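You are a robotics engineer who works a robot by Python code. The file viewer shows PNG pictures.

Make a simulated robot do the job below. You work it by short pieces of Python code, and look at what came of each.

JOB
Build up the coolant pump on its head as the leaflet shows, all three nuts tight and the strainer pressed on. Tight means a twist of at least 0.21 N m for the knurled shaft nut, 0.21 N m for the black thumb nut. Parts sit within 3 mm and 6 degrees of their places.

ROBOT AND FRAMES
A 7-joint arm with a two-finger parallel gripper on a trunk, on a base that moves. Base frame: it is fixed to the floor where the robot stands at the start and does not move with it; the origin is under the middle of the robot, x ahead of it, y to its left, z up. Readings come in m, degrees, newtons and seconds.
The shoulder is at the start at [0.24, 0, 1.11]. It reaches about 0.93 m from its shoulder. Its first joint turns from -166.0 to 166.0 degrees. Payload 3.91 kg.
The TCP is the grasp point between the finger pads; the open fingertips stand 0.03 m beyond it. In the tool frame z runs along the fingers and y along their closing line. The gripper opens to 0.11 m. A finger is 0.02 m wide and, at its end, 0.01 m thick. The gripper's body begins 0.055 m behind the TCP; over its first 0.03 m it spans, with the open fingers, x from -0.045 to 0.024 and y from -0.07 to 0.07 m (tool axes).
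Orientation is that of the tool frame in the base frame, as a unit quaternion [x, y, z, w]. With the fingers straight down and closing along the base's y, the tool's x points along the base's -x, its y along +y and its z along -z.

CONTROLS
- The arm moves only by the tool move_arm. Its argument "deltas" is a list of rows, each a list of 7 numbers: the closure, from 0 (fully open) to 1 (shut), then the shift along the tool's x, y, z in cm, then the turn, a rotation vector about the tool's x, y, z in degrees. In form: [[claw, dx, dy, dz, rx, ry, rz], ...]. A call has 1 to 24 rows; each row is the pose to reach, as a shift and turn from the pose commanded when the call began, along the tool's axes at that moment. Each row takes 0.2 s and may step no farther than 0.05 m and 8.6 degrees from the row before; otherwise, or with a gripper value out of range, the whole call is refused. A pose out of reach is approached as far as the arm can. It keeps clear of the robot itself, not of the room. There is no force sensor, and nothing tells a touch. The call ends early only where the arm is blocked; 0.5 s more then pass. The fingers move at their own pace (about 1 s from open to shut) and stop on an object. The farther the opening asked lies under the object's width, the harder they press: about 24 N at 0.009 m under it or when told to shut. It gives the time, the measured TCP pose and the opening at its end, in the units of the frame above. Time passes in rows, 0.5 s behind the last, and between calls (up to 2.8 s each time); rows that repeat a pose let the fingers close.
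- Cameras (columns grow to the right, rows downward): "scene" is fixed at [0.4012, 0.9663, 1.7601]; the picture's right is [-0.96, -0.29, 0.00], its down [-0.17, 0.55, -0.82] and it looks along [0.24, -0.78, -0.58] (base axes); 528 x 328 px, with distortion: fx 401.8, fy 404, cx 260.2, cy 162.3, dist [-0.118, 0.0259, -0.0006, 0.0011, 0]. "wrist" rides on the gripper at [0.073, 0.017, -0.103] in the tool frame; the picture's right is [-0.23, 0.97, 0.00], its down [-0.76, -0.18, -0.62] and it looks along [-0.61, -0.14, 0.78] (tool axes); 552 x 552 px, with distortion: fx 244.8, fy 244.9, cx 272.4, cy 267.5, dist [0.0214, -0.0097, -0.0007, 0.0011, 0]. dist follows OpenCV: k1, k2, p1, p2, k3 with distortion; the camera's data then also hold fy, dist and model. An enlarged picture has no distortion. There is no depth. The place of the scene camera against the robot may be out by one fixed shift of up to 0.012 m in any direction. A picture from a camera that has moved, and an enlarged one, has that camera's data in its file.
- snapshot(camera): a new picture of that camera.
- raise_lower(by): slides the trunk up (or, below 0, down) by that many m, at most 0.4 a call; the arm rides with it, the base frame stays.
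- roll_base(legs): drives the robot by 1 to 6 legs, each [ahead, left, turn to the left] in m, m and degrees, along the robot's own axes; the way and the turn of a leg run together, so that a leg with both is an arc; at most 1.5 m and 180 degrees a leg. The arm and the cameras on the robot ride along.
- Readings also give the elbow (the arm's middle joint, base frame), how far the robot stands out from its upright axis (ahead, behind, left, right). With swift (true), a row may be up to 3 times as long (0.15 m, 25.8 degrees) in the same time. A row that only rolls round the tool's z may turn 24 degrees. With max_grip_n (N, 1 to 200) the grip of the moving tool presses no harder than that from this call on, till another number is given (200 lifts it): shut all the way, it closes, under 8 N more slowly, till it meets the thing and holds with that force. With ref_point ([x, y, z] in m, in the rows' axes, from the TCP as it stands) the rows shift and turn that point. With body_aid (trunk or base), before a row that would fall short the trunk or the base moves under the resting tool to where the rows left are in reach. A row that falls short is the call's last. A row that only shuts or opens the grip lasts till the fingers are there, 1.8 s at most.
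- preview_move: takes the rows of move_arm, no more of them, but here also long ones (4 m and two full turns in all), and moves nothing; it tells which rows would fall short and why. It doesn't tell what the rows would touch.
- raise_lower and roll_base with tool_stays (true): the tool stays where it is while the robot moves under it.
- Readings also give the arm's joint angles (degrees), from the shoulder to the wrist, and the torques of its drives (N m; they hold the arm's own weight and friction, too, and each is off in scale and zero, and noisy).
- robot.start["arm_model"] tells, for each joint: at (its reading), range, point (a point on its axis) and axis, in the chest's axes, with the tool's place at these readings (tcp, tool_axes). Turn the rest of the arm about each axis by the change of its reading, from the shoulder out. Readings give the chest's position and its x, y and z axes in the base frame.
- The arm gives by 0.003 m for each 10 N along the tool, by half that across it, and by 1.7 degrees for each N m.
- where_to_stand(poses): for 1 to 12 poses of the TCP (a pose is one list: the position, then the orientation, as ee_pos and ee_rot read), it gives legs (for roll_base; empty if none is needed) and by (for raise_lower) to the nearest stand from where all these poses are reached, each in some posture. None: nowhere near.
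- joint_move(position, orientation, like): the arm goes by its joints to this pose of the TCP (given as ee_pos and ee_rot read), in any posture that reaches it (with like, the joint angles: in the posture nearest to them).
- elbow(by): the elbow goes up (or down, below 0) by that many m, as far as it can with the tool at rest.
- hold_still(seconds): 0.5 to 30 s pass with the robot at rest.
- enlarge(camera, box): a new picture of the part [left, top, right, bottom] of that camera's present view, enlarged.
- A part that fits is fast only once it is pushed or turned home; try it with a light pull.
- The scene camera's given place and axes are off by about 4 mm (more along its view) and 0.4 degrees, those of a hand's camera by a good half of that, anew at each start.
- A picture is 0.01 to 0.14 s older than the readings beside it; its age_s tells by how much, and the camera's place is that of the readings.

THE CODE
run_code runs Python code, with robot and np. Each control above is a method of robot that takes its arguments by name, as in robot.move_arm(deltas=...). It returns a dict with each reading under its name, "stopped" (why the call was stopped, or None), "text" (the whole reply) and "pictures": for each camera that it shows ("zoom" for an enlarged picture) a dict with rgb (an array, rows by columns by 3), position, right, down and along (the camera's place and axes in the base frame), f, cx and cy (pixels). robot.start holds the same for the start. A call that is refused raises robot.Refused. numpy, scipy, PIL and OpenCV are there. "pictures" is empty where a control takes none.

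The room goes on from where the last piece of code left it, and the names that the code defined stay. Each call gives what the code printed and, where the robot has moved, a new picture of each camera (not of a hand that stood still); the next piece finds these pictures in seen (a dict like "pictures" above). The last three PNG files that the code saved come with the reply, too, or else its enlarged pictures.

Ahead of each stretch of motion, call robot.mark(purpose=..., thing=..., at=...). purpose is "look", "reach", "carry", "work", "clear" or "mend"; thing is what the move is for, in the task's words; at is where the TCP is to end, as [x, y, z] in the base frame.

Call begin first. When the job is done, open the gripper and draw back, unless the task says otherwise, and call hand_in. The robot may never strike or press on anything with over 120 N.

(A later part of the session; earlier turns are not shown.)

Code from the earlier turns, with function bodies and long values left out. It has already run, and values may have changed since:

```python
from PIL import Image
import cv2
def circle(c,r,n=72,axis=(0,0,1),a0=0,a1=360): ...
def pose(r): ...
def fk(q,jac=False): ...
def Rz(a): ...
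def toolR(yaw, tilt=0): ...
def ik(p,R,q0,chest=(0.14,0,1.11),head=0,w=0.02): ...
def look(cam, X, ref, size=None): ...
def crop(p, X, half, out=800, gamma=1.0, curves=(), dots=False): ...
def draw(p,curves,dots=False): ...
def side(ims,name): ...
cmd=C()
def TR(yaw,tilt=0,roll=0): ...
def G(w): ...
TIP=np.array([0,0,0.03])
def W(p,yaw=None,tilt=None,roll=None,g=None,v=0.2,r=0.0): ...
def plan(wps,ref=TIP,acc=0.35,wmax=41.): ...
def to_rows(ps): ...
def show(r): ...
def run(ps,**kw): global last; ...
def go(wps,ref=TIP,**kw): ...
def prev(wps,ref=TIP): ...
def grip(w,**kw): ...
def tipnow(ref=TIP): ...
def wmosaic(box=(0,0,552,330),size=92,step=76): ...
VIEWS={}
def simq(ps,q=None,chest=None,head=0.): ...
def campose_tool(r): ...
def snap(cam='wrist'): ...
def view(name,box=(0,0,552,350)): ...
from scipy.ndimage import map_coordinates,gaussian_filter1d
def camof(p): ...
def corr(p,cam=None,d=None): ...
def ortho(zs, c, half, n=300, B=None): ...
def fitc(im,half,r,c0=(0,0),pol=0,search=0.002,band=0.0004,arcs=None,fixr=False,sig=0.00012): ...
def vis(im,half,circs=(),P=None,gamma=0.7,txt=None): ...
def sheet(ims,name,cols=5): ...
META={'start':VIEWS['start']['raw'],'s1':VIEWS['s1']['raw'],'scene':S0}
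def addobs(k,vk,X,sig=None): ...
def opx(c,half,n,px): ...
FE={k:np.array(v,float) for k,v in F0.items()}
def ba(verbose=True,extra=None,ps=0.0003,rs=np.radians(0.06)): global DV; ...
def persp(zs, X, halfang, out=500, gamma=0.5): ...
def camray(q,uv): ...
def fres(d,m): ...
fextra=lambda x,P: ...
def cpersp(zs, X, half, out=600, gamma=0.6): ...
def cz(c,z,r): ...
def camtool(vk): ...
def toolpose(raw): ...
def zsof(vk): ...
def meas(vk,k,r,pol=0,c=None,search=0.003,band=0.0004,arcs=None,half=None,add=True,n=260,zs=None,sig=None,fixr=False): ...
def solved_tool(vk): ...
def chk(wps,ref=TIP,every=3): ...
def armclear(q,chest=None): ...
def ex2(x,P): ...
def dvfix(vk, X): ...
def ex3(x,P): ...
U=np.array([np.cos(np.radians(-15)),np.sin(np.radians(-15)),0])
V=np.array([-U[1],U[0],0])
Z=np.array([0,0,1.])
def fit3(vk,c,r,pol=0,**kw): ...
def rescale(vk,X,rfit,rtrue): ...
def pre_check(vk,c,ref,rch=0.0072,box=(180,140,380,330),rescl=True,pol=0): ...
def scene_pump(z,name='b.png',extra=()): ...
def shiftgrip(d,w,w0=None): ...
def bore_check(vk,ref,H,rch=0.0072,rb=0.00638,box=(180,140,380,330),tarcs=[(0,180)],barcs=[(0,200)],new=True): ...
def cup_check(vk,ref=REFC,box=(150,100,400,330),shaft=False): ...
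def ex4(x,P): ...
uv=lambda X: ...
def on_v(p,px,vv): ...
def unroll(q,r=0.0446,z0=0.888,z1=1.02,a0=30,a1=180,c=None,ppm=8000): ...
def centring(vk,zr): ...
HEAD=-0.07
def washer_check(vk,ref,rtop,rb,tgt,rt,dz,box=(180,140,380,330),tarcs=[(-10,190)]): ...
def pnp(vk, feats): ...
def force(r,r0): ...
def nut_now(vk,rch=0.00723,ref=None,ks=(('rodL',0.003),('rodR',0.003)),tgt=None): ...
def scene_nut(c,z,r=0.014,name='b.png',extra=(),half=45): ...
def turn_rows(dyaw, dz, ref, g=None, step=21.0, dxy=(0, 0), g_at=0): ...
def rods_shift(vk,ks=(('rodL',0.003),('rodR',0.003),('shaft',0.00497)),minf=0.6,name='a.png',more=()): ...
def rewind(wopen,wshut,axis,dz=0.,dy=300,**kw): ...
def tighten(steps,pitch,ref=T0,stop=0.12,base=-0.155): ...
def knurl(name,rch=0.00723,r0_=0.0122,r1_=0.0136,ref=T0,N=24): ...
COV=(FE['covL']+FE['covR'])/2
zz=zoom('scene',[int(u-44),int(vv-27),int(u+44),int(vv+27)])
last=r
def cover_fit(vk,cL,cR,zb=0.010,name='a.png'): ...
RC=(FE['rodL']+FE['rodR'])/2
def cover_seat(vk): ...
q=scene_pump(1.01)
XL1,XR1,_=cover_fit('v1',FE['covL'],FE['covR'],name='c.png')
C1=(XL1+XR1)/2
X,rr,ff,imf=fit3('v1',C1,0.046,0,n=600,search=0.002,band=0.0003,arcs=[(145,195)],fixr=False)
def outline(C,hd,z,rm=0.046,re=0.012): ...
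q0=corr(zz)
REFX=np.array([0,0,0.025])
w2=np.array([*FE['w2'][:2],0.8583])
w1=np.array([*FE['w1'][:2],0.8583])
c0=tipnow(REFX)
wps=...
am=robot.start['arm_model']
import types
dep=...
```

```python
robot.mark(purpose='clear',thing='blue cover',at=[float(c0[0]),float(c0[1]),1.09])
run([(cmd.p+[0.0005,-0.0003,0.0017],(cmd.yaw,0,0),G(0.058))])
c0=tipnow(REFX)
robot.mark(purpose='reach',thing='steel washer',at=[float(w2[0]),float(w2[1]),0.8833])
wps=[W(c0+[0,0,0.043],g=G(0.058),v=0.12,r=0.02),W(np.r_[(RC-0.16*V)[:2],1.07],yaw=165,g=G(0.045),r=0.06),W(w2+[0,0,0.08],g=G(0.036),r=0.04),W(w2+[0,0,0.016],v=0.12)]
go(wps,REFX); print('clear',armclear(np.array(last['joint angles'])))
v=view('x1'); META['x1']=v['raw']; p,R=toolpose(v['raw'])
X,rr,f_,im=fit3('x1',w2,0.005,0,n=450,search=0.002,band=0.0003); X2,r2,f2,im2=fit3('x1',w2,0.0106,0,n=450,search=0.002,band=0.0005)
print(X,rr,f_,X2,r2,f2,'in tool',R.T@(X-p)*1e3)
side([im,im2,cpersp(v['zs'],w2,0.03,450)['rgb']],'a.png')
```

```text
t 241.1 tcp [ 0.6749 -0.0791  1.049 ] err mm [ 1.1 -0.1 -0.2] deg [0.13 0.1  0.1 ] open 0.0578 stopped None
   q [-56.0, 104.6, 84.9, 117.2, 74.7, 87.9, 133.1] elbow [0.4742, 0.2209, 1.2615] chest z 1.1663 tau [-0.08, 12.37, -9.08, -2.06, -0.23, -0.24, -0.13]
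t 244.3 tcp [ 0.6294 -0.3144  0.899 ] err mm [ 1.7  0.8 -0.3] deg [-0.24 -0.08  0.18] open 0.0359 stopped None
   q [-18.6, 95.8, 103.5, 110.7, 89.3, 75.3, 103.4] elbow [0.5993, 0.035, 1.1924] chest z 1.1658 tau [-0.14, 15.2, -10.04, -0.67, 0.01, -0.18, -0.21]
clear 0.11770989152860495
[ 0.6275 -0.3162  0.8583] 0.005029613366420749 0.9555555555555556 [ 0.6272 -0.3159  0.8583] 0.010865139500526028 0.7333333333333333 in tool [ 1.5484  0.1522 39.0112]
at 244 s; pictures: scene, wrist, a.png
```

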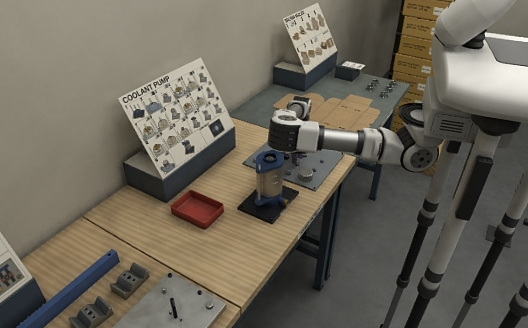

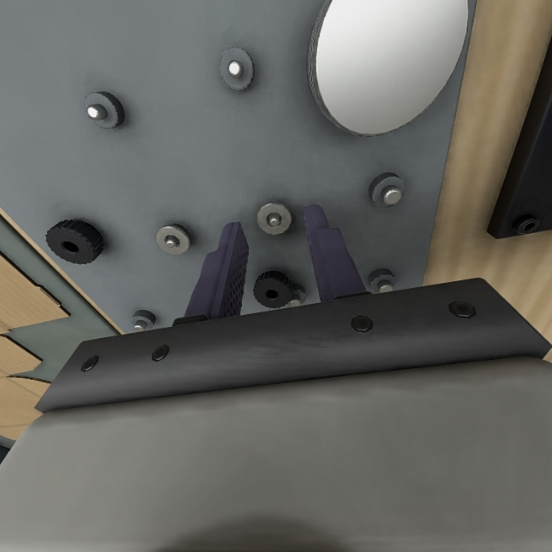

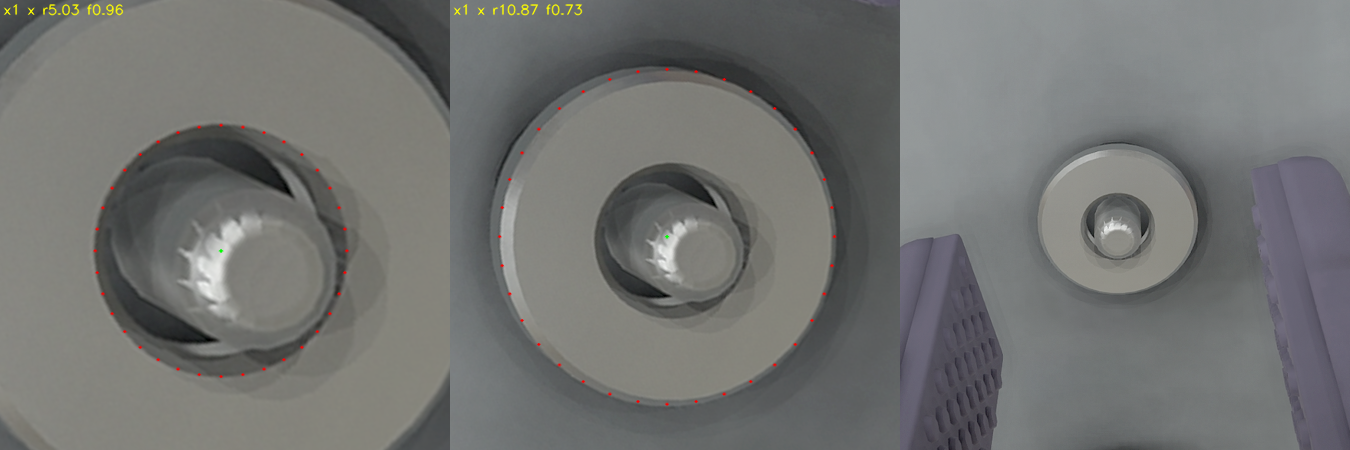

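```python
fs=[];ims=[]
for k in ('pegA','pegB','w1','w2','cu'):
    X_,r__,f__,im=fit3('x1',FE[k],0.002,0,n=250,search=0.002,band=0.0004); ims.append(im); print(k,(X_-FE[k])*1e3,r__,f__)
    fs.append((FE[k],X_))
X_,r__,f__,im=fit3('x1',FE['tn1'],0.0052,0,n=250,search=0.002,band=0.0003); ims.append(im); print('tn1',(X_-FE['tn1'])*1e3,r__,f__); fs.append((FE['tn1'],X_))
side(ims,'a.png'); print(pnp('x1',fs)*1e3)
side([cpersp(VIEWS['x1']['zs'],np.array([0.682,-0.345,0.858]),0.03,600)['rgb'],cpersp(VIEWS['x1']['zs'],FE['tn1']-[0,0,0.006],0.03,600)['rgb']],'b.png')
```

```text
pegA [-0.208  -1.0844  0.    ] 0.0020537291556598737 0.6444444444444445
pegB [-0.1932 -0.5164  0.    ] 0.0020301318221010293 0.6555555555555556
w1 [ 0.1993 -0.6869  0.    ] 0.001943424658877165 0.5555555555555556
w2 [ 0.4639 -1.2993  0.    ] 0.0023154115780975 0.6
cu [-1.1126  0.0106  0.    ] 0.002400385569823819 0.34444444444444444
tn1 [-0.0036 -0.0872  0.    ] 0.0052152039594186355 0.8444444444444444
[0.1316 0.6429 0.0644]
at 244 s; pictures: a.png, b.png
```

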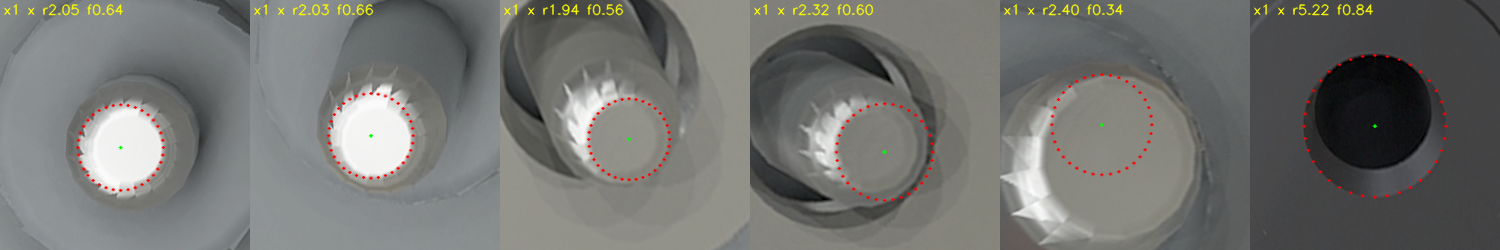

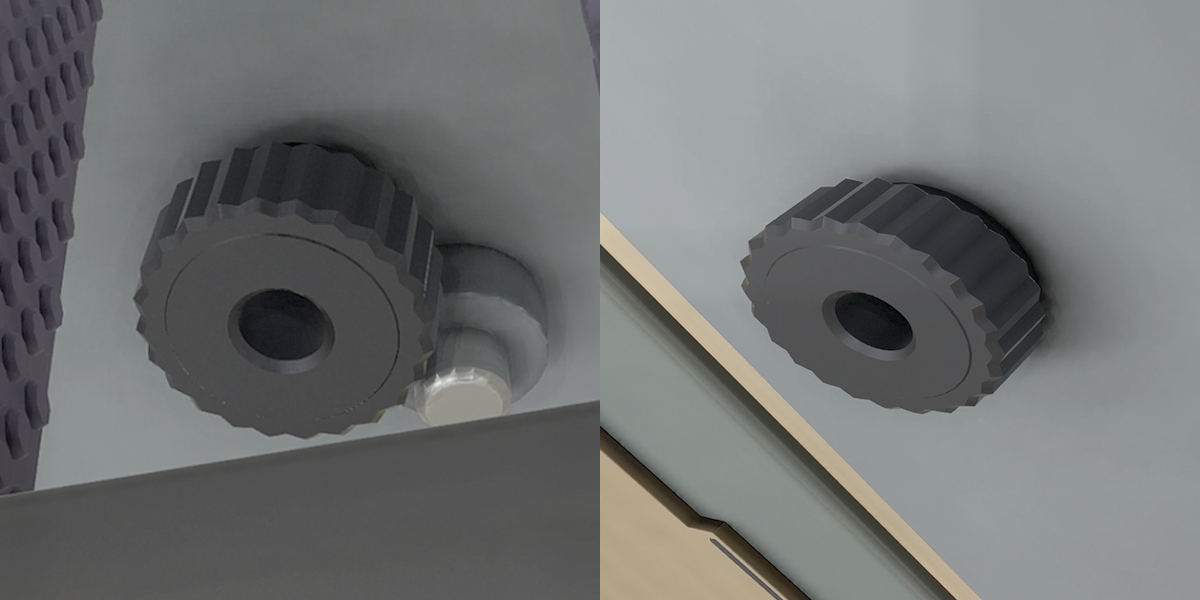

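```python
p,R=toolpose(META['x1']); d=R.T@(X-p)-REFX; print(p,d*1e3)
c=tipnow(REFX)+cmd.R@d
go([W(c,g=G(0.030),v=0.06)],REFX)
grip(0.012)
v=view('x2',(200,150,360,310)); META['x2']=v['raw']; p,R=toolpose(v['raw'])
Xw,rr,f_,im=fit3('x2',p+R@REFX,0.0104,0,n=450,search=0.002,band=0.0002); print('washer in tool',R.T@(Xw-p)*1e3,rr,f_)
Xw2,rr2,f2,im2=fit3('x2',p+R@REFX,0.005,0,n=450,search=0.002,band=0.0002); print('bore in tool',R.T@(Xw2-p)*1e3,rr2,f2)
side([im,im2,cpersp(v['zs'],Xw,0.025,450)['rgb']],'a.png')
rodL=FE['rodL'].copy(); rodR=FE['rodR'].copy()
c1=tipnow(REFX)
wps=[W(c1+[0,0,0.025],v=0.08,r=0.008),W(np.r_[(RC-0.19*V)[:2],1.07],r=0.07),W(np.r_[(RC-0.02*V)[:2],1.072],r=0.03),W(rodL+[0,0,0.028],v=0.15)]
for p_,a,g in plan(wps,REFX):
    x=p_+TR(*a)@TIP; print(np.round([(x-RC)@U,(x-RC)@V,x[2]],3),end=' ')
```

```text
[ 0.6289 -0.3167  0.8973] [ 1.5484  0.1522 14.0112]
t 245.5 tcp [ 0.6278 -0.3126  0.8857] err mm [1.6 2.  0.4] deg [-0.24 -0.08  0.18] open 0.0302 stopped None
   q [-18.4, 94.8, 104.8, 110.6, 90.7, 74.3, 103.0] elbow [0.6014, 0.0328, 1.1866] chest z 1.1657 tau [-0.13, 15.06, -9.93, -0.71, -0.03, -0.16, -0.16]
t 246.3 tcp [ 0.6278 -0.3126  0.8857] err mm [1.6 2.  0.4] deg [-0.24 -0.08  0.18] open 0.0207 stopped None
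   q [-18.4, 94.8, 104.8, 110.6, 90.7, 74.3, 103.0] elbow [0.6014, 0.0328, 1.1866] chest z 1.1657 tau [-0.36, 15.3, -10.03, -0.72, -0.01, -0.15, -0.16]
washer in tool [ 0.0042  0.1986 24.9999] 0.010321559667292387 0.6333333333333333
bore in tool [ 0.0101  0.2052 24.9999] 0.005015799363902472 0.9
[ 0.013 -0.24   0.862] [ 0.013 -0.24   0.879] [ 0.012 -0.233  0.905] [ 0.009 -0.223  0.942] [ 0.006 -0.213  0.98 ] [ 0.003 -0.201  1.017] [ 0.001 -0.177  1.048] [ 0.    -0.141  1.064] [-0.    -0.102  1.066] [-0.    -0.063  1.066] [-0.    -0.025  1.066] [-0.     0.008  1.064] [-0.     0.037  1.061] [-0.     0.057  1.059] [-0.     0.064  1.058]
at 246 s; pictures: scene, wrist, a.png
```

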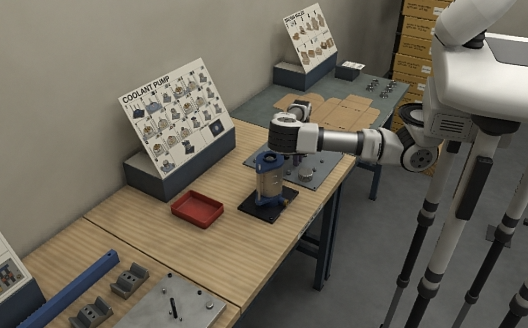

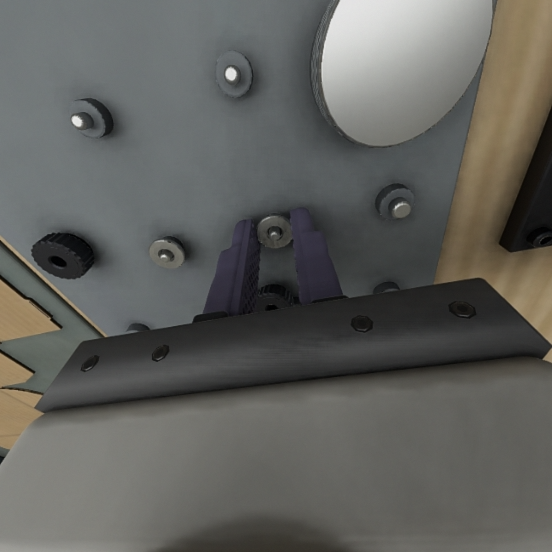

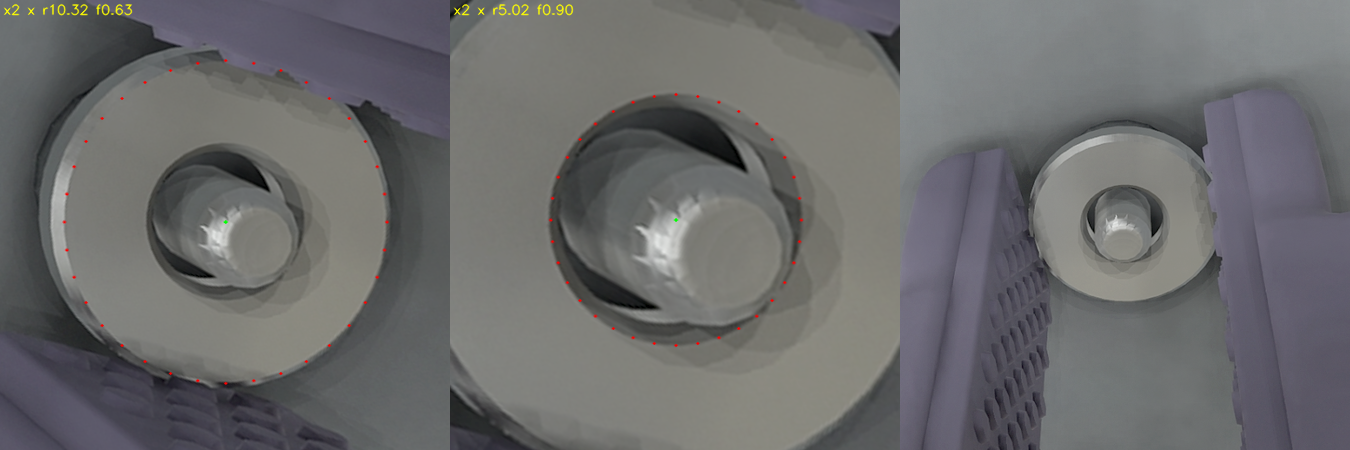

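```python
robot.mark(purpose='carry',thing='steel washer',at=[float(rodL[0]),float(rodL[1]),1.05])
go(wps,REFX)
def over_rod(vk,k,rch,ref,extra=()):
    # part in the hand against the rod tip, both in one picture; the other rod (or the boss) fixes the depth
    v=view(vk); META[vk]=v['raw']; p,R=toolpose(v['raw'])
    X,rr,f_,im=fit3(vk,p+R@ref,rch,0,n=300,search=0.002,band=0.0002); Xs=rescale(vk,X,rr,rch)
    fs=[];ims=[im]
    for kk,c,r_ in [('rodL',FE['rodL'],0.00297),('rodR',FE['rodR'],0.00297),('shaft',FE['shaft']+[0,0,0.0008],0.00723)]:
        try:
            Y,r2,f2,i2=fit3(vk,c,r_,0,n=300,search=0.0025,band=0.0002); ims.append(i2); print('  ',kk,np.round((Y-c)*1e3,2),round(r2*1e3,2),round(f2,2))
            if f2>0.6 and abs(r2-r_)<0.00013: fs.append((c,Y,kk))
        except Exception as e: print(kk,e)
    side(ims,'a.png'); sh=pnp(vk,[f[:2] for f in fs]); cam=corr(META[vk])['position']
    print('part r',round(rr*1e3,3),f_,'in tool',np.round(R.T@(X-p)*1e3,2),'by size',np.round(R.T@(Xs-p)*1e3,2),'shift',np.round(sh*1e3,2))
    T_=FE[k]-sh
    for c,Y,kk in fs:
        if kk==k: T_=cam+(Y-cam)*(T_[2]-cam[2])/(Y[2]-cam[2])
    print('rod - part',np.round((T_-X)*1e3,2),'by size',np.round((T_-Xs)*1e3,2))
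    return T_-X,T_-Xs
d1,d2=over_rod('x3','rodL',0.00503,np.array([0,0.0002,0.0252]))
```

```text
t 249.7 tcp [ 0.6934 -0.0169  1.0884] err mm [ 1.6  0.6 -0. ] deg [-0.23  0.03  0.18] open 0.0207 stopped None
   q [-61.8, 102.4, 78.8, 111.9, 74.3, 95.4, 142.7] elbow [0.4449, 0.242, 1.2513] chest z 1.1657 tau [-0.27, 14.38, -10.21, -2.23, 0.04, -0.13, -0.19]
   rodL [-0.1   0.02  0.  ] 2.97 0.87
   rodR [-0.24 -0.    0.  ] 3.0 0.91
   shaft [-0.24  0.16  0.  ] 7.22 0.92
part r 5.025 0.7666666666666667 in tool [-0.15  0.2  25.2 ] by size [-0.22  0.18 25.32] shift [ 0.21 -0.09 -0.07]
rod - part [ -1.66  -0.48 -27.46] by size [ -1.72  -0.45 -27.34]
at 250 s; pictures: scene, wrist, a.png
```

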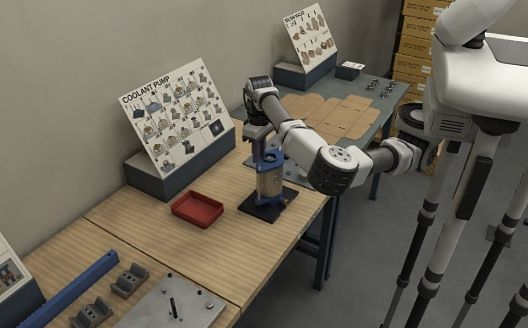

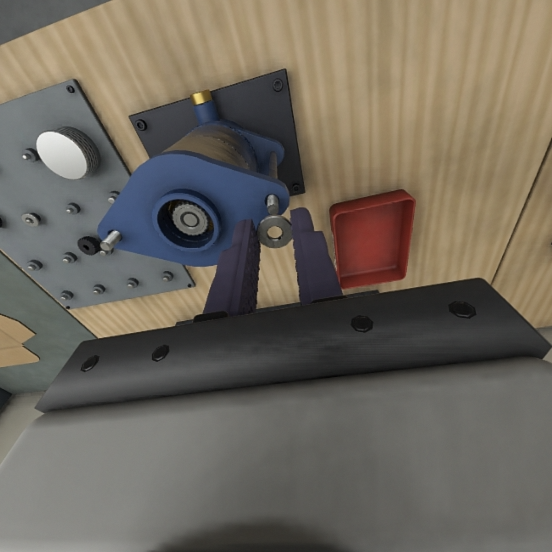

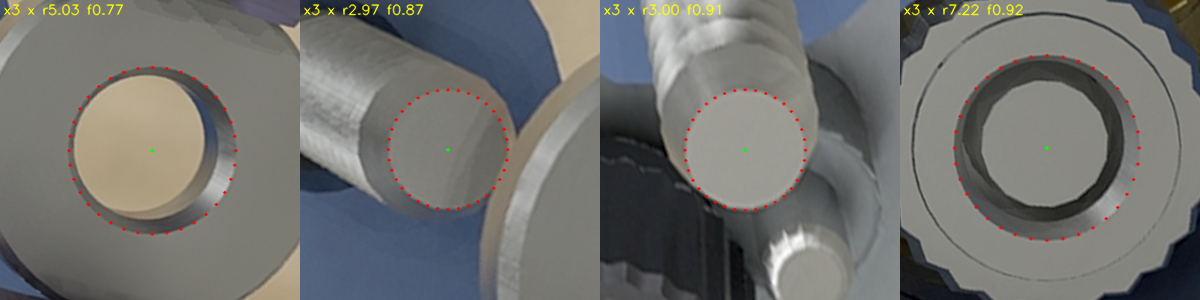

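```python
r0=last; top=tipnow(REFX)+(d1+d2)/2
go([W(top+[0,0,0.012],v=0.08,r=0.004),W(top+[0,0,0.0003],v=0.025)],REFX); force(last,r0)
def on_rod(vk,rch,ref,dz=0.):
    v=view(vk,(200,150,360,310)); META[vk]=v['raw']; p,R=toolpose(v['raw'])
    X,rr,f_,im=fit3(vk,p+R@ref,rch,0,n=400,search=0.002,band=0.0002)
    Y,r2,f2,i2=fit3(vk,X+[0,0,dz],0.00297,0,n=400,search=0.0015,band=0.0002)
    print('part in tool',np.round(R.T@(X-p)*1e3,2),round(rr*1e3,3),f_,'rod-part',np.round((Y-X)*1e3,2),round(r2*1e3,3),f2)
    side([im,i2,cpersp(v['zs'],X,0.025,400)['rgb']],'a.png'); return X,Y
X,Y=on_rod('x4',0.00503,np.array([0,0.0002,0.0252]))
```

```text
t 251.0 tcp [ 0.6923 -0.0165  1.0616] err mm [2.2 1.4 0.3] deg [-0.11  0.01  0.18] open 0.0207 stopped None
   q [-62.0, 100.5, 81.4, 113.7, 76.9, 93.5, 141.8] elbow [0.4453, 0.2491, 1.236] chest z 1.1657 tau [0.42, 13.73, -10.19, -2.13, -0.1, -0.5, -0.14]
   hand pushes with F [ 0.7 -1.5 -1. ] tau7 0.05
part in tool [-0.14  0.19 25.2 ] 5.002 0.9666666666666667 rod-part [-0.07  0.45  0.  ] 3.011 1.0
at 251 s; pictures: scene, wrist, a.png
```

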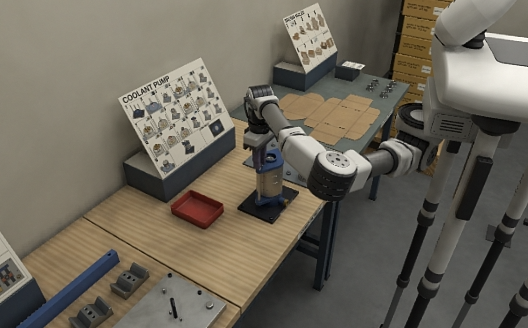

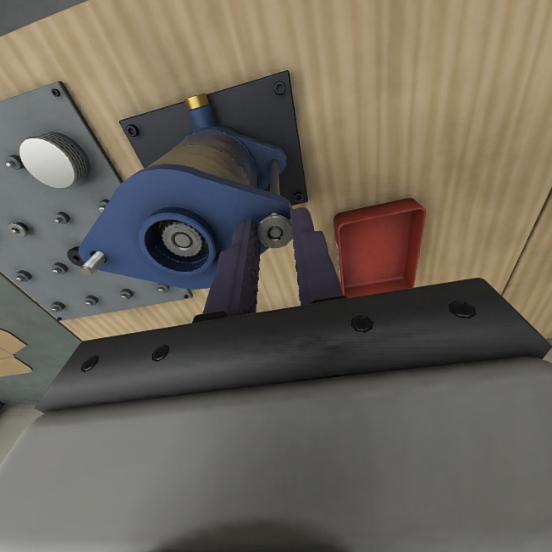

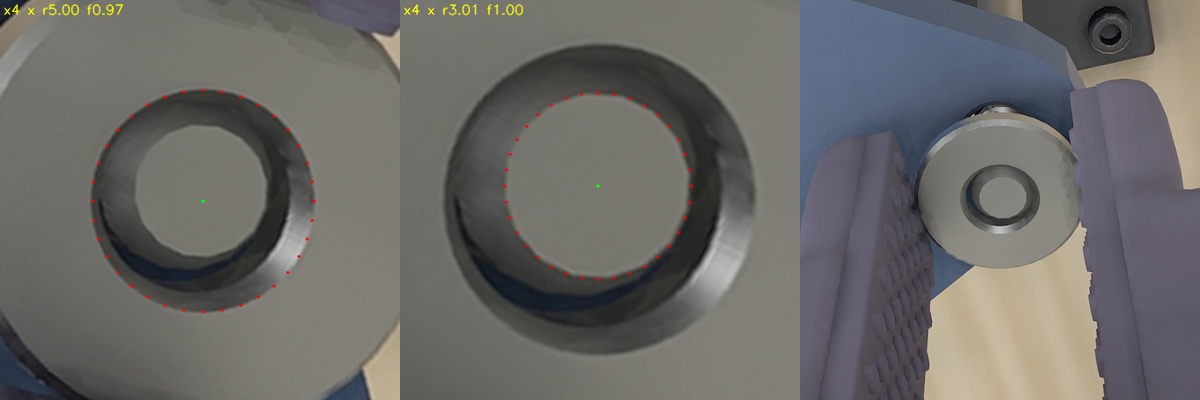

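```python
go([W(top+[0,0.0003,-0.0105],v=0.03)],REFX)
robot.mark(purpose='clear',thing='steel washer',at=[float(rodL[0]),float(rodL[1]),1.09])
grip(0.031)
v=view('x5',(200,150,360,310)); META['x5']=v['raw']; ia=cpersp(v['zs'],rodL-[0,0,0.012],0.025,450)['rgb']
c0=tipnow(REFX)
robot.mark(purpose='reach',thing='steel washer',at=[float(w1[0]),float(w1[1]),0.8833])
wps=[W(c0+[0,0,0.04],v=0.12,r=0.02),W(np.r_[(RC-0.18*V)[:2],1.07],g=G(0.036),r=0.08),W(w1+[0,0,0.08],r=0.04),W(w1+[-0.0012,-0.0004,0.016],v=0.12)]
go(wps,REFX); print('clear',armclear(np.array(last['joint angles'])))
v=view('x6'); META['x6']=v['raw']; p,R=toolpose(v['raw'])
X,rr,f_,im=fit3('x6',w1,0.005,0,n=450,search=0.002,band=0.0003)
print(X,rr,f_,'in tool',R.T@(X-p)*1e3)
fs=[];ims=[]
for k,r__ in (('pegA',0.002),('pegB',0.002),('w2',0.002),('tn1',0.0052)):
    X_,r2,f2,i2=fit3('x6',FE[k],r__,0,n=225,search=0.002,band=0.0004); ims.append(i2); print(k,(X_-FE[k])*1e3,r2,f2); fs.append((FE[k],X_))
print(pnp('x6',fs)*1e3)
side([ia,im,np.vstack([np.hstack(ims[:2]),np.hstack(ims[2:])])],'a.png')
q=scene_pump(1.02)
```

```text
t 251.8 tcp [ 0.6903 -0.0171  1.0493] err mm [ 0.2  0.5 -1.2] deg [-0.11  0.01  0.07] open 0.0207 stopped None
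   q [-62.1, 99.7, 82.6, 114.2, 78.1, 92.6, 141.7] elbow [0.4482, 0.2513, 1.2293] chest z 1.1657 tau [-0.63, 14.29, -10.01, -1.87, 0.05, -0.24, -0.2]
t 252.6 tcp [ 0.6903 -0.017   1.0493] err mm [ 0.2  0.6 -1.2] deg [-0.23  0.03  0.18] open 0.0311 stopped None
   q [-62.1, 99.7, 82.6, 114.2, 78.0, 92.6, 141.7] elbow [0.4481, 0.2504, 1.231] chest z 1.1657 tau [-0.49, 14.34, -10.1, -2.14, -0.01, -0.15, -0.15]
t 256.4 tcp [ 0.6083 -0.3833  0.8999] err mm [-0.2 -0.   0.6] deg [-0.13 -0.1   0.18] open 0.0352 stopped None
   q [-7.9, 95.0, 103.3, 104.7, 88.6, 75.9, 98.6] elbow [0.6109, -0.0313, 1.1898] chest z 1.1678 tau [-0.94, 15.64, -9.83, -1.26, 0.09, -0.24, -0.13]
clear 0.13445149433668793
[ 0.6086 -0.3828  0.8583] 0.005057827297446163 0.8555555555555555 in tool [-0.3208  1.4752 40.9453]
pegA [-1.4206 -0.5684  0.    ] 0.0021485218972009997 0.5777777777777777
pegB [-1.6151  0.1451  0.    ] 0.00206581227023089 0.6444444444444445
w2 [-0.6585 -0.0152  0.    ] 0.0019784937209282767 0.6555555555555556
tn1 [-1.2166  0.1965  0.    ] 0.005248415603687774 0.8333333333333334
[1.2447 0.0791 0.0449]
at 256 s; pictures: scene, wrist, a.png, b.png
```

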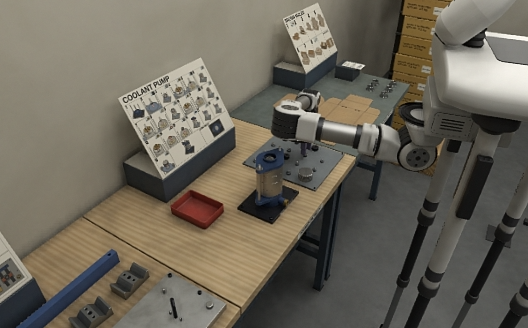

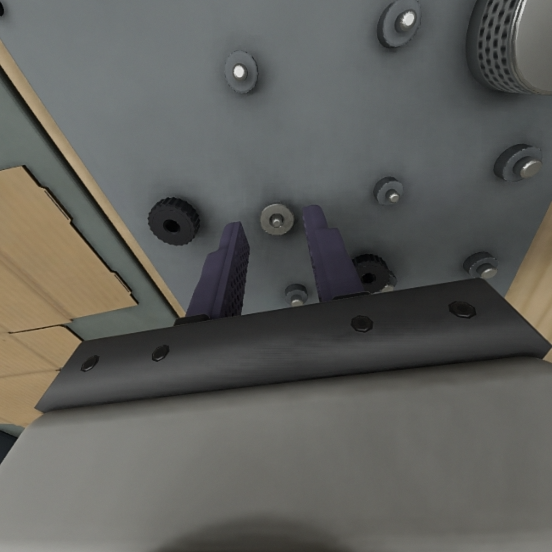

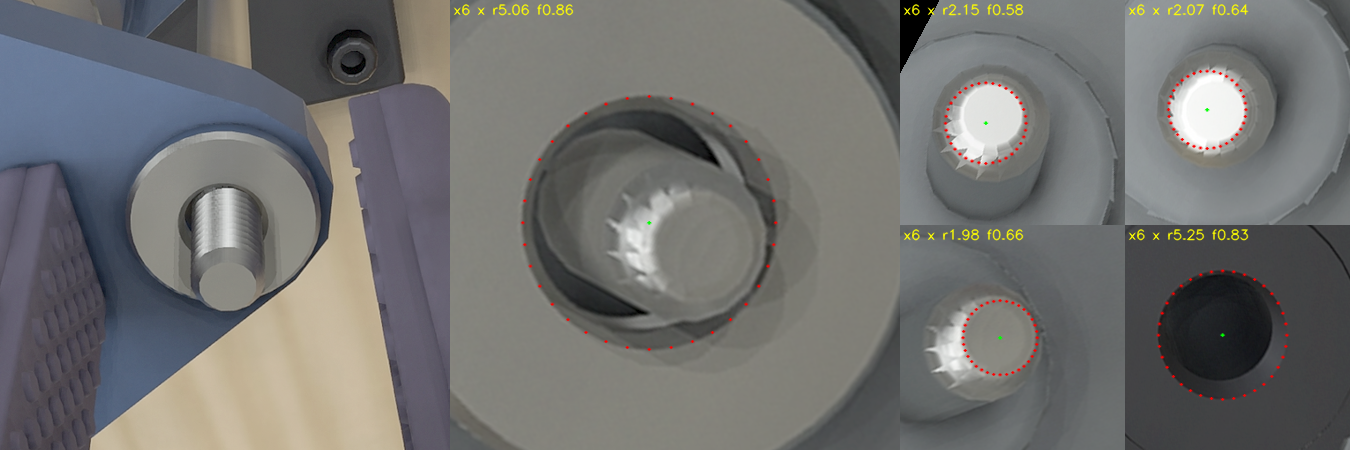

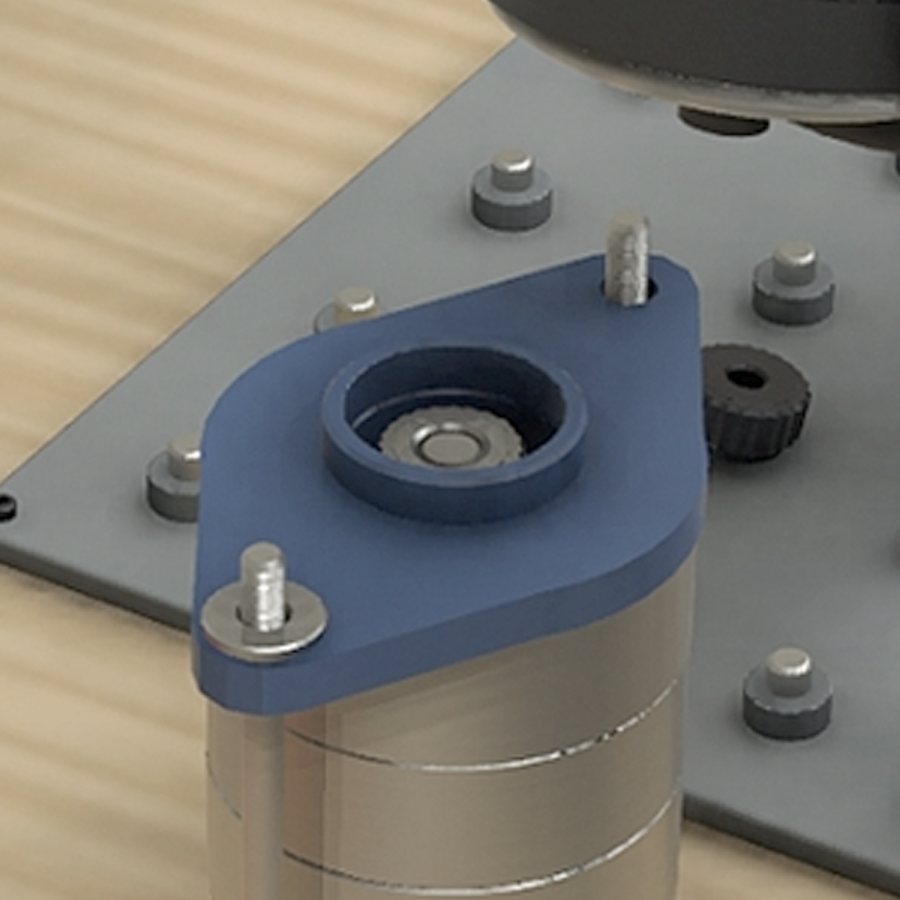

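```python
d=R.T@(X-p)-np.array([0,0.0002,0.025]); c=tipnow(REFX)+cmd.R@d
go([W(c,g=G(0.030),v=0.06)],REFX)
grip(0.012)
v=view('x7',(200,150,360,310)); META['x7']=v['raw']; p,R=toolpose(v['raw'])
Xw2,rr2,f2,im2=fit3('x7',p+R@REFX,0.005,0,n=450,search=0.002,band=0.0002); inh=R.T@(Xw2-p); print('bore in tool',inh*1e3,rr2,f2)
side([im2,cpersp(v['zs'],Xw2,0.025,450)['rgb']],'b.png')
if abs(last['opening']-0.021)<0.0015 and np.linalg.norm(inh[:2])<0.002:
    robot.mark(purpose='carry',thing='steel washer',at=[float(rodR[0]),float(rodR[1]),1.05])
    c1=tipnow(REFX)
    wps=[W(c1+[0,0,0.025],v=0.08,r=0.008),W(np.r_[(RC-0.2*V)[:2],1.075],r=0.08),W(rodR+[-0.001,0,0.029],v=0.17)]
    for p_,a,g in plan(wps,REFX):
        x=p_+TR(*a)@TIP; print(np.round([(x-RC)@U,(x-RC)@V,x[2]],3),end=' ')
    go(wps,REFX)
    d1,d2=over_rod('x8','rodR',0.00503,inh)
```

```text
t 257.9 tcp [ 0.6083 -0.3816  0.8825] err mm [-0.8  0.5 -0.9] deg [-0.11  0.01  0.18] open 0.0299 stopped None
   q [-7.7, 93.7, 104.8, 104.3, 90.0, 74.8, 98.5] elbow [0.6116, -0.0301, 1.183] chest z 1.1677 tau [-0.37, 16.01, -10.18, -0.8, -0.01, -0.15, -0.13]
t 258.5 tcp [ 0.6084 -0.3816  0.8825] err mm [-0.7  0.5 -0.9] deg [-0.11  0.01  0.18] open 0.0209 stopped None
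   q [-7.7, 93.7, 104.8, 104.3, 90.0, 74.8, 98.5] elbow [0.6116, -0.0301, 1.183] chest z 1.1677 tau [-0.36, 16.21, -10.3, -0.8, 0.0, -0.17, -0.15]
bore in tool [-0.9568 -0.0056 25.0016] 0.0050897450971219465 0.8888888888888888
[ 0.014 -0.31   0.86 ] [ 0.014 -0.309  0.876] [ 0.013 -0.298  0.9  ] [ 0.01  -0.279  0.932] [ 0.008 -0.26   0.966] [ 0.005 -0.24   1.   ] [ 0.003 -0.218  1.03 ] [ 0.001 -0.189  1.052] [-0.    -0.156  1.063] [-0.001 -0.122  1.064] [-0.001 -0.091  1.061] [-0.001 -0.071  1.06 ] [-0.001 -0.064  1.059] t 261.5 tcp [ 0.6585 -0.1409  1.0896] err mm [0.6 0.1 0.2] deg [-0.11  0.01  0.18] open 0.0209 stopped None
   q [-48.0, 105.2, 79.5, 116.7, 71.7, 92.2, 124.3] elbow [0.5081, 0.1866, 1.2711] chest z 1.1678 tau [0.26, 13.86, -9.69, -3.26, 0.04, -0.07, -0.14]
   rodL [-1.32  0.27  0.  ] 2.96 0.88
   rodR [-1.41  0.44  0.  ] 2.96 0.87
   shaft [-1.48  0.18  0.  ] 7.22 0.9
part r 4.989 0.7111111111111111 in tool [-1.17 -0.01 25.  ] by size [-1.76 -0.14 26.02] shift [ 1.28 -0.33  0.23]
rod - part [ -1.55   1.22 -28.04] by size [ -2.09   1.5  -27.02]
at 261 s; pictures: scene, wrist, b.png, a.png
```

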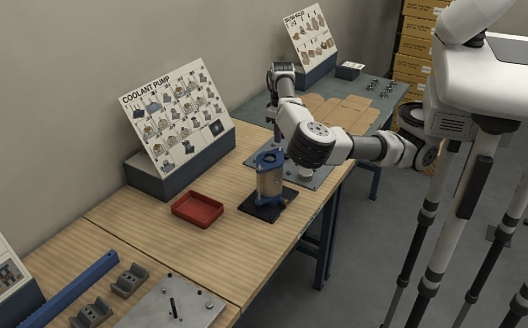

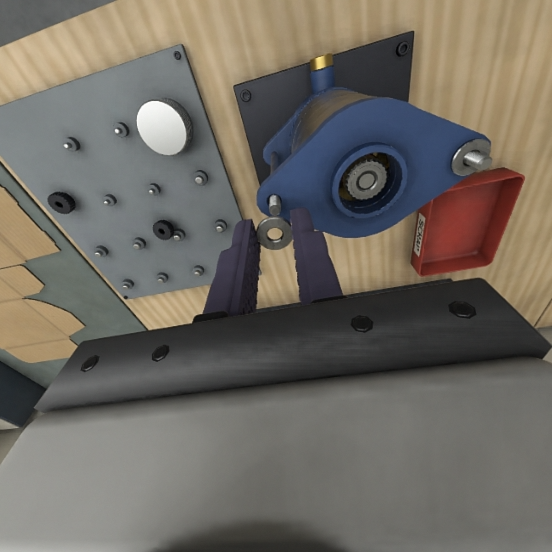

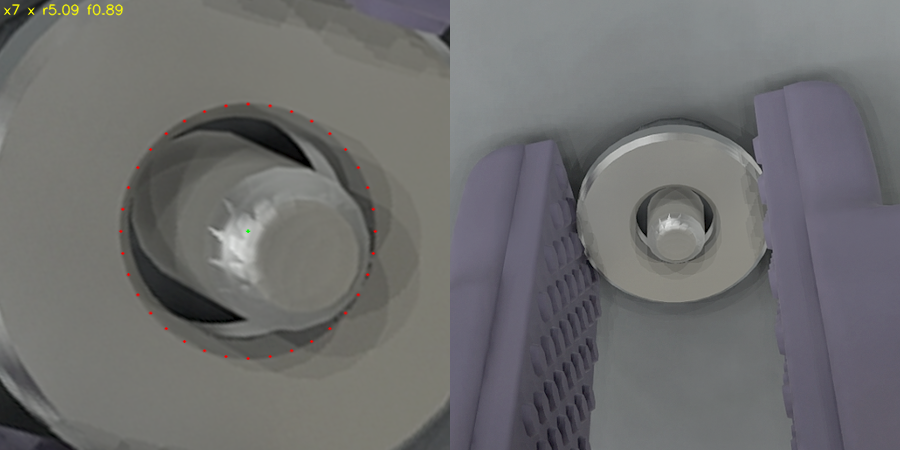

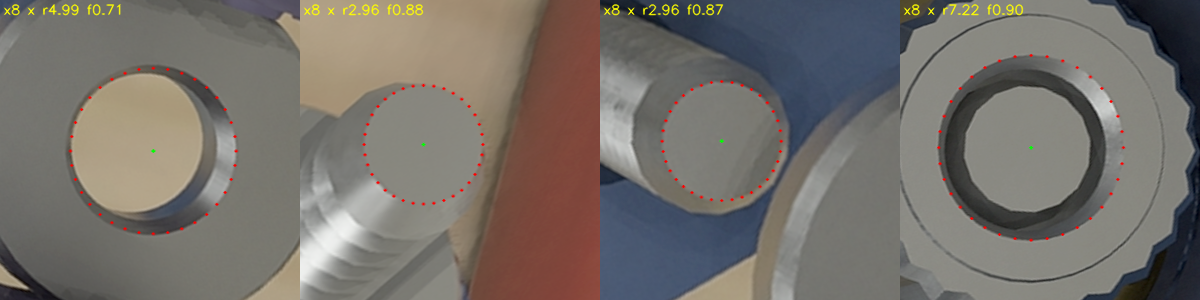

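```python
ims=[]
for vk in ('x2','x3','x4','x7','x8'):
    p,R=toolpose(META[vk]); X,rr,f_,im=fit3(vk,p+R@REFX,0.0104,0,n=300,search=0.0015,band=0.0002,arcs=[(125,205),(-55,25)]); ims.append(im)
    print(vk,np.round(R.T@(X-p)*1e3,2),round(rr*1e3,3),round(f_,2))
side(ims,'a.png')
```

```text
x2 [-0.01  0.29 25.  ] 10.344 0.69
x3 [-0.14  0.26 25.  ] 10.389 0.98
x4 [-0.12  0.22 25.  ] 10.347 0.93
x7 [-1.01  0.04 25.  ] 10.498 0.76
x8 [-1.13  0.05 25.  ] 10.544 0.96
at 261 s; pictures: a.png
```

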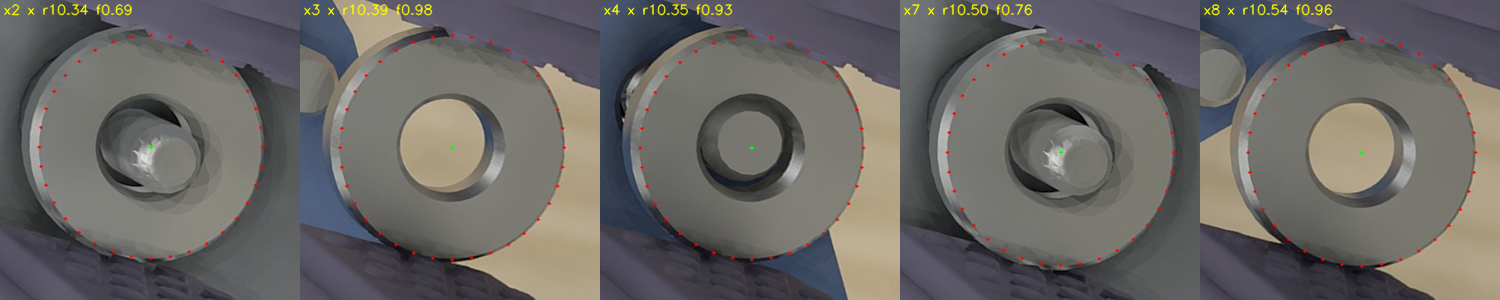

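```python
r0=last; top=tipnow(REFX)+np.array([-0.00066,0.00073,-0.0297])
go([W(top+[0,0,0.012],v=0.08,r=0.004),W(top+[0,0,0.0003],v=0.025)],REFX); force(last,r0)
X,Y=on_rod('x9',0.00503,np.array([-0.00015,0.00027,0.0233]))
```

```text
t 262.7 tcp [ 0.6585 -0.141   1.0596] err mm [ 1.3 -0.7 -0.4] deg [-0.11  0.01  0.18] open 0.0209 stopped None
   q [-48.1, 103.2, 82.7, 118.4, 74.9, 90.0, 123.5] elbow [0.5094, 0.1919, 1.2556] chest z 1.1677 tau [-0.36, 13.22, -9.85, -2.31, 0.05, -0.21, -0.19]
   hand pushes with F [-0.7  0.1 -1. ] tau7 -0.05
part in tool [-0.    0.21 23.3 ] 5.016 0.9777777777777777 rod-part [ 0.06 -0.17  0.  ] 3.011 0.9777777777777777
at 263 s; pictures: scene, wrist, a.png
```

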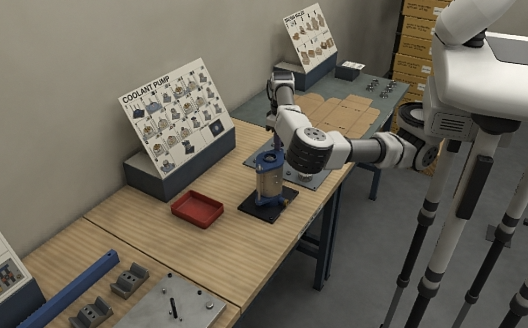

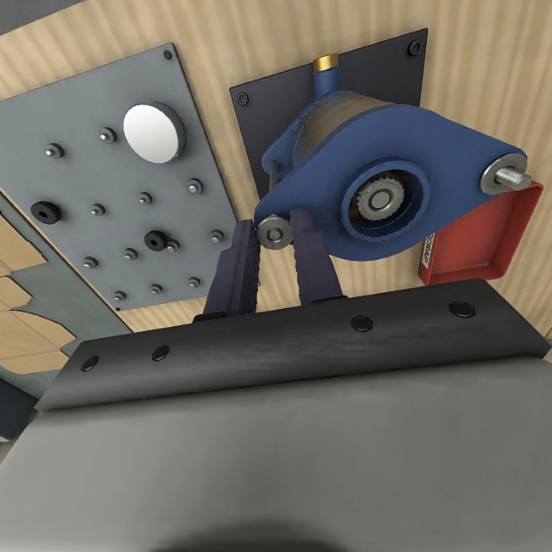

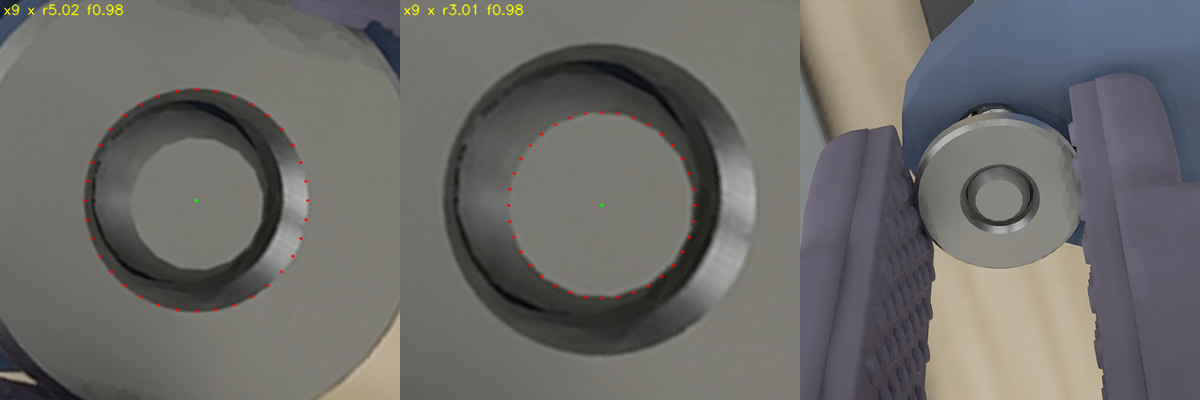

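```python
go([W(top+[0,-0.0001,-0.0082],v=0.03)],REFX)
robot.mark(purpose='clear',thing='steel washer',at=[float(rodR[0]),float(rodR[1]),1.09])
grip(0.032)
v=view('x10'); META['x10']=v['raw']
side([cpersp(v['zs'],rodR-[0,0,0.012],0.025,450)['rgb'],cpersp(v['zs'],rodL-[0,0,0.012],0.025,450)['rgb']],'a.png')
tn2=np.array([0.68,-0.352,0.860]); ims=[];names=[]
for k,v in VIEWS.items():
    if not v.get('zs') or k not in META: continue
    try: q=cpersp(v['zs'],tn2,0.03,250)
    except Exception as e: continue
    im=q['rgb']
    if (im.sum(2)==0).mean()<0.2:
        im=np.ascontiguousarray(im); cv2.putText(im,k,(3,14),0,0.5,(255,255,0),1); ims.append(im); names.append(k)
print(names); sheet(ims[-30:],'b.png',6)
```

```text
t 263.5 tcp [ 0.6588 -0.1399  1.0515] err mm [ 1.6  0.5 -0. ] deg [-0.11  0.01  0.18] open 0.0209 stopped None
   q [-48.0, 102.7, 83.5, 118.7, 75.8, 89.4, 123.4] elbow [0.5117, 0.1913, 1.2494] chest z 1.1677 tau [-0.31, 13.38, -9.96, -2.16, 0.03, -0.18, -0.19]
t 264.2 tcp [ 0.6587 -0.14    1.0516] err mm [1.5 0.4 0.1] deg [-0.11  0.01  0.18] open 0.0321 stopped None
   q [-48.0, 102.7, 83.5, 118.8, 75.8, 89.4, 123.3] elbow [0.5117, 0.1913, 1.2494] chest z 1.1677 tau [-0.26, 13.46, -9.76, -2.47, 0.0, -0.15, -0.14]
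['start', 's1', 'p1', 'p4', 's4', 's5', 's6', 'b1', 'b2', 'p19', 'p21', 'p22', 'p23', 'k7', 'v2', 'v3', 'v4', 'v5', 'x1', 'x3', 'x6', 'x8', 'x10']
at 264 s; pictures: scene, wrist, a.png, b.png
```

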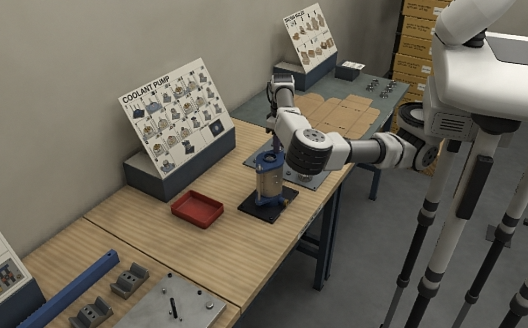

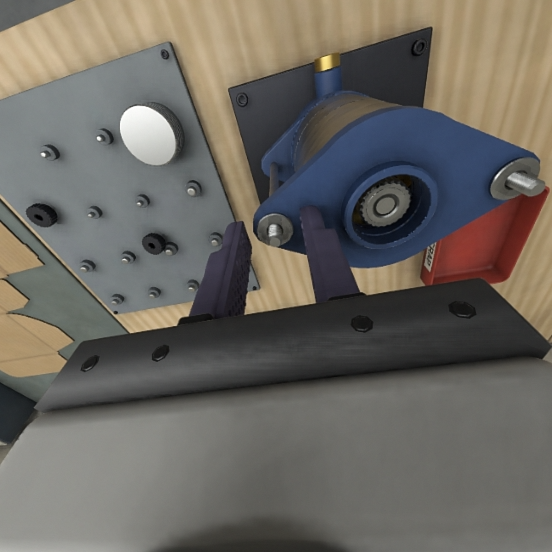

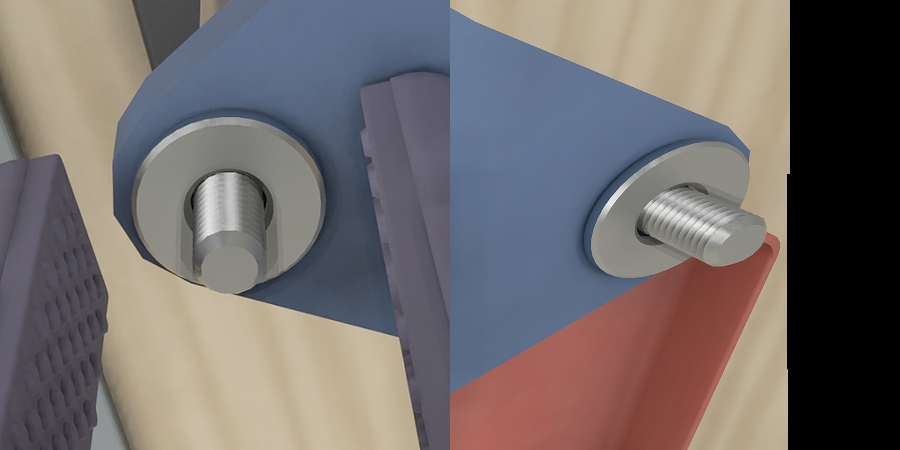

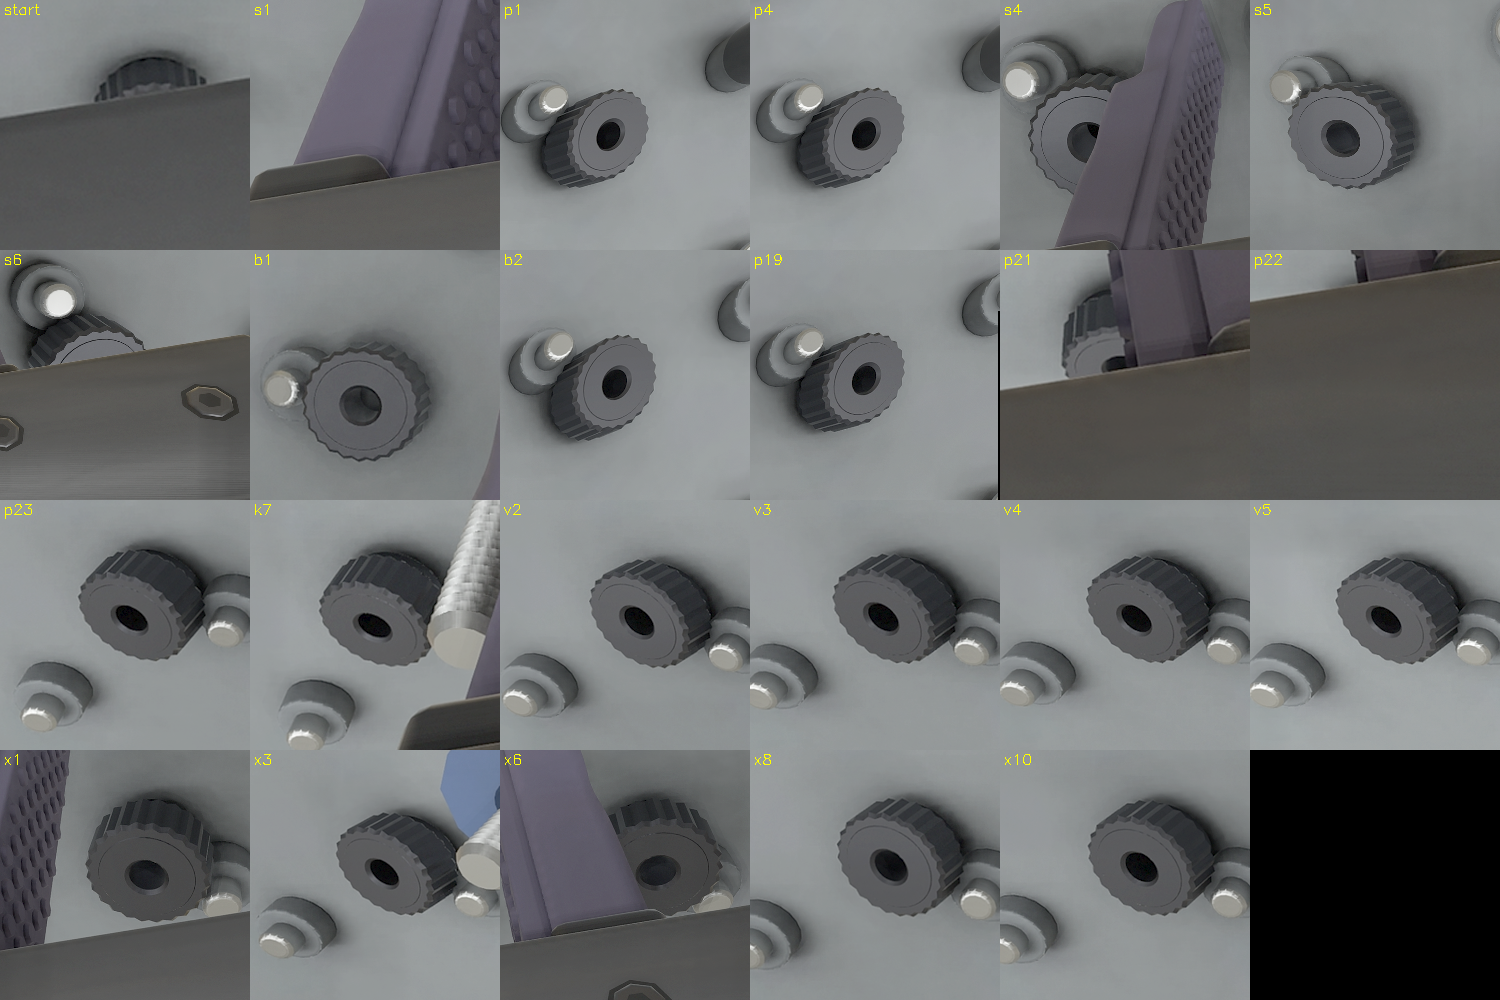

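```python
vs=['b1','s5','b2','p19','x1','x10','v5','p23','k7']
def frame(n):
    n=np.array(n,float); n/=np.linalg.norm(n); e1=np.array([1,0,0.])-n*n[0]; e1/=np.linalg.norm(e1); return np.c_[e1,np.cross(n,e1),n]
c2=np.array([0.680,-0.3505,0.866]); n2=np.array([0,0,1.])
ims=[vis(ortho(VIEWS[k]['zs'],c2,0.022,300),0.022,[((0,0),0.012),((0,0),0.0052)],gamma=0.45,txt=k) for k in vs]
ims.append(vis(ortho(VIEWS['x6']['zs'],FE['tn1'],0.022,300),0.022,[((0,0),0.012),((0,0),0.0052)],gamma=0.45,txt='tn1'))
sheet(ims,'a.png',5)
for k in vs: 
    dd=corr(META[k])['position']-c2; print(k,np.round(dd/np.linalg.norm(dd),3),round(np.linalg.norm(dd),3))
```

```text
b1 [-0.288 -0.366  0.885] 0.384
s5 [-0.253 -0.589  0.768] 0.178
b2 [-0.102  0.586  0.804] 0.432
p19 [-0.008  0.62   0.785] 0.41
x1 [-0.62   0.361  0.697] 0.188
x10 [-0.229  0.635  0.738] 0.385
v5 [-0.168  0.721  0.672] 0.422
p23 [-0.138  0.747  0.651] 0.43
k7 [-0.111  0.763  0.637] 0.432
at 264 s; pictures: a.png
```

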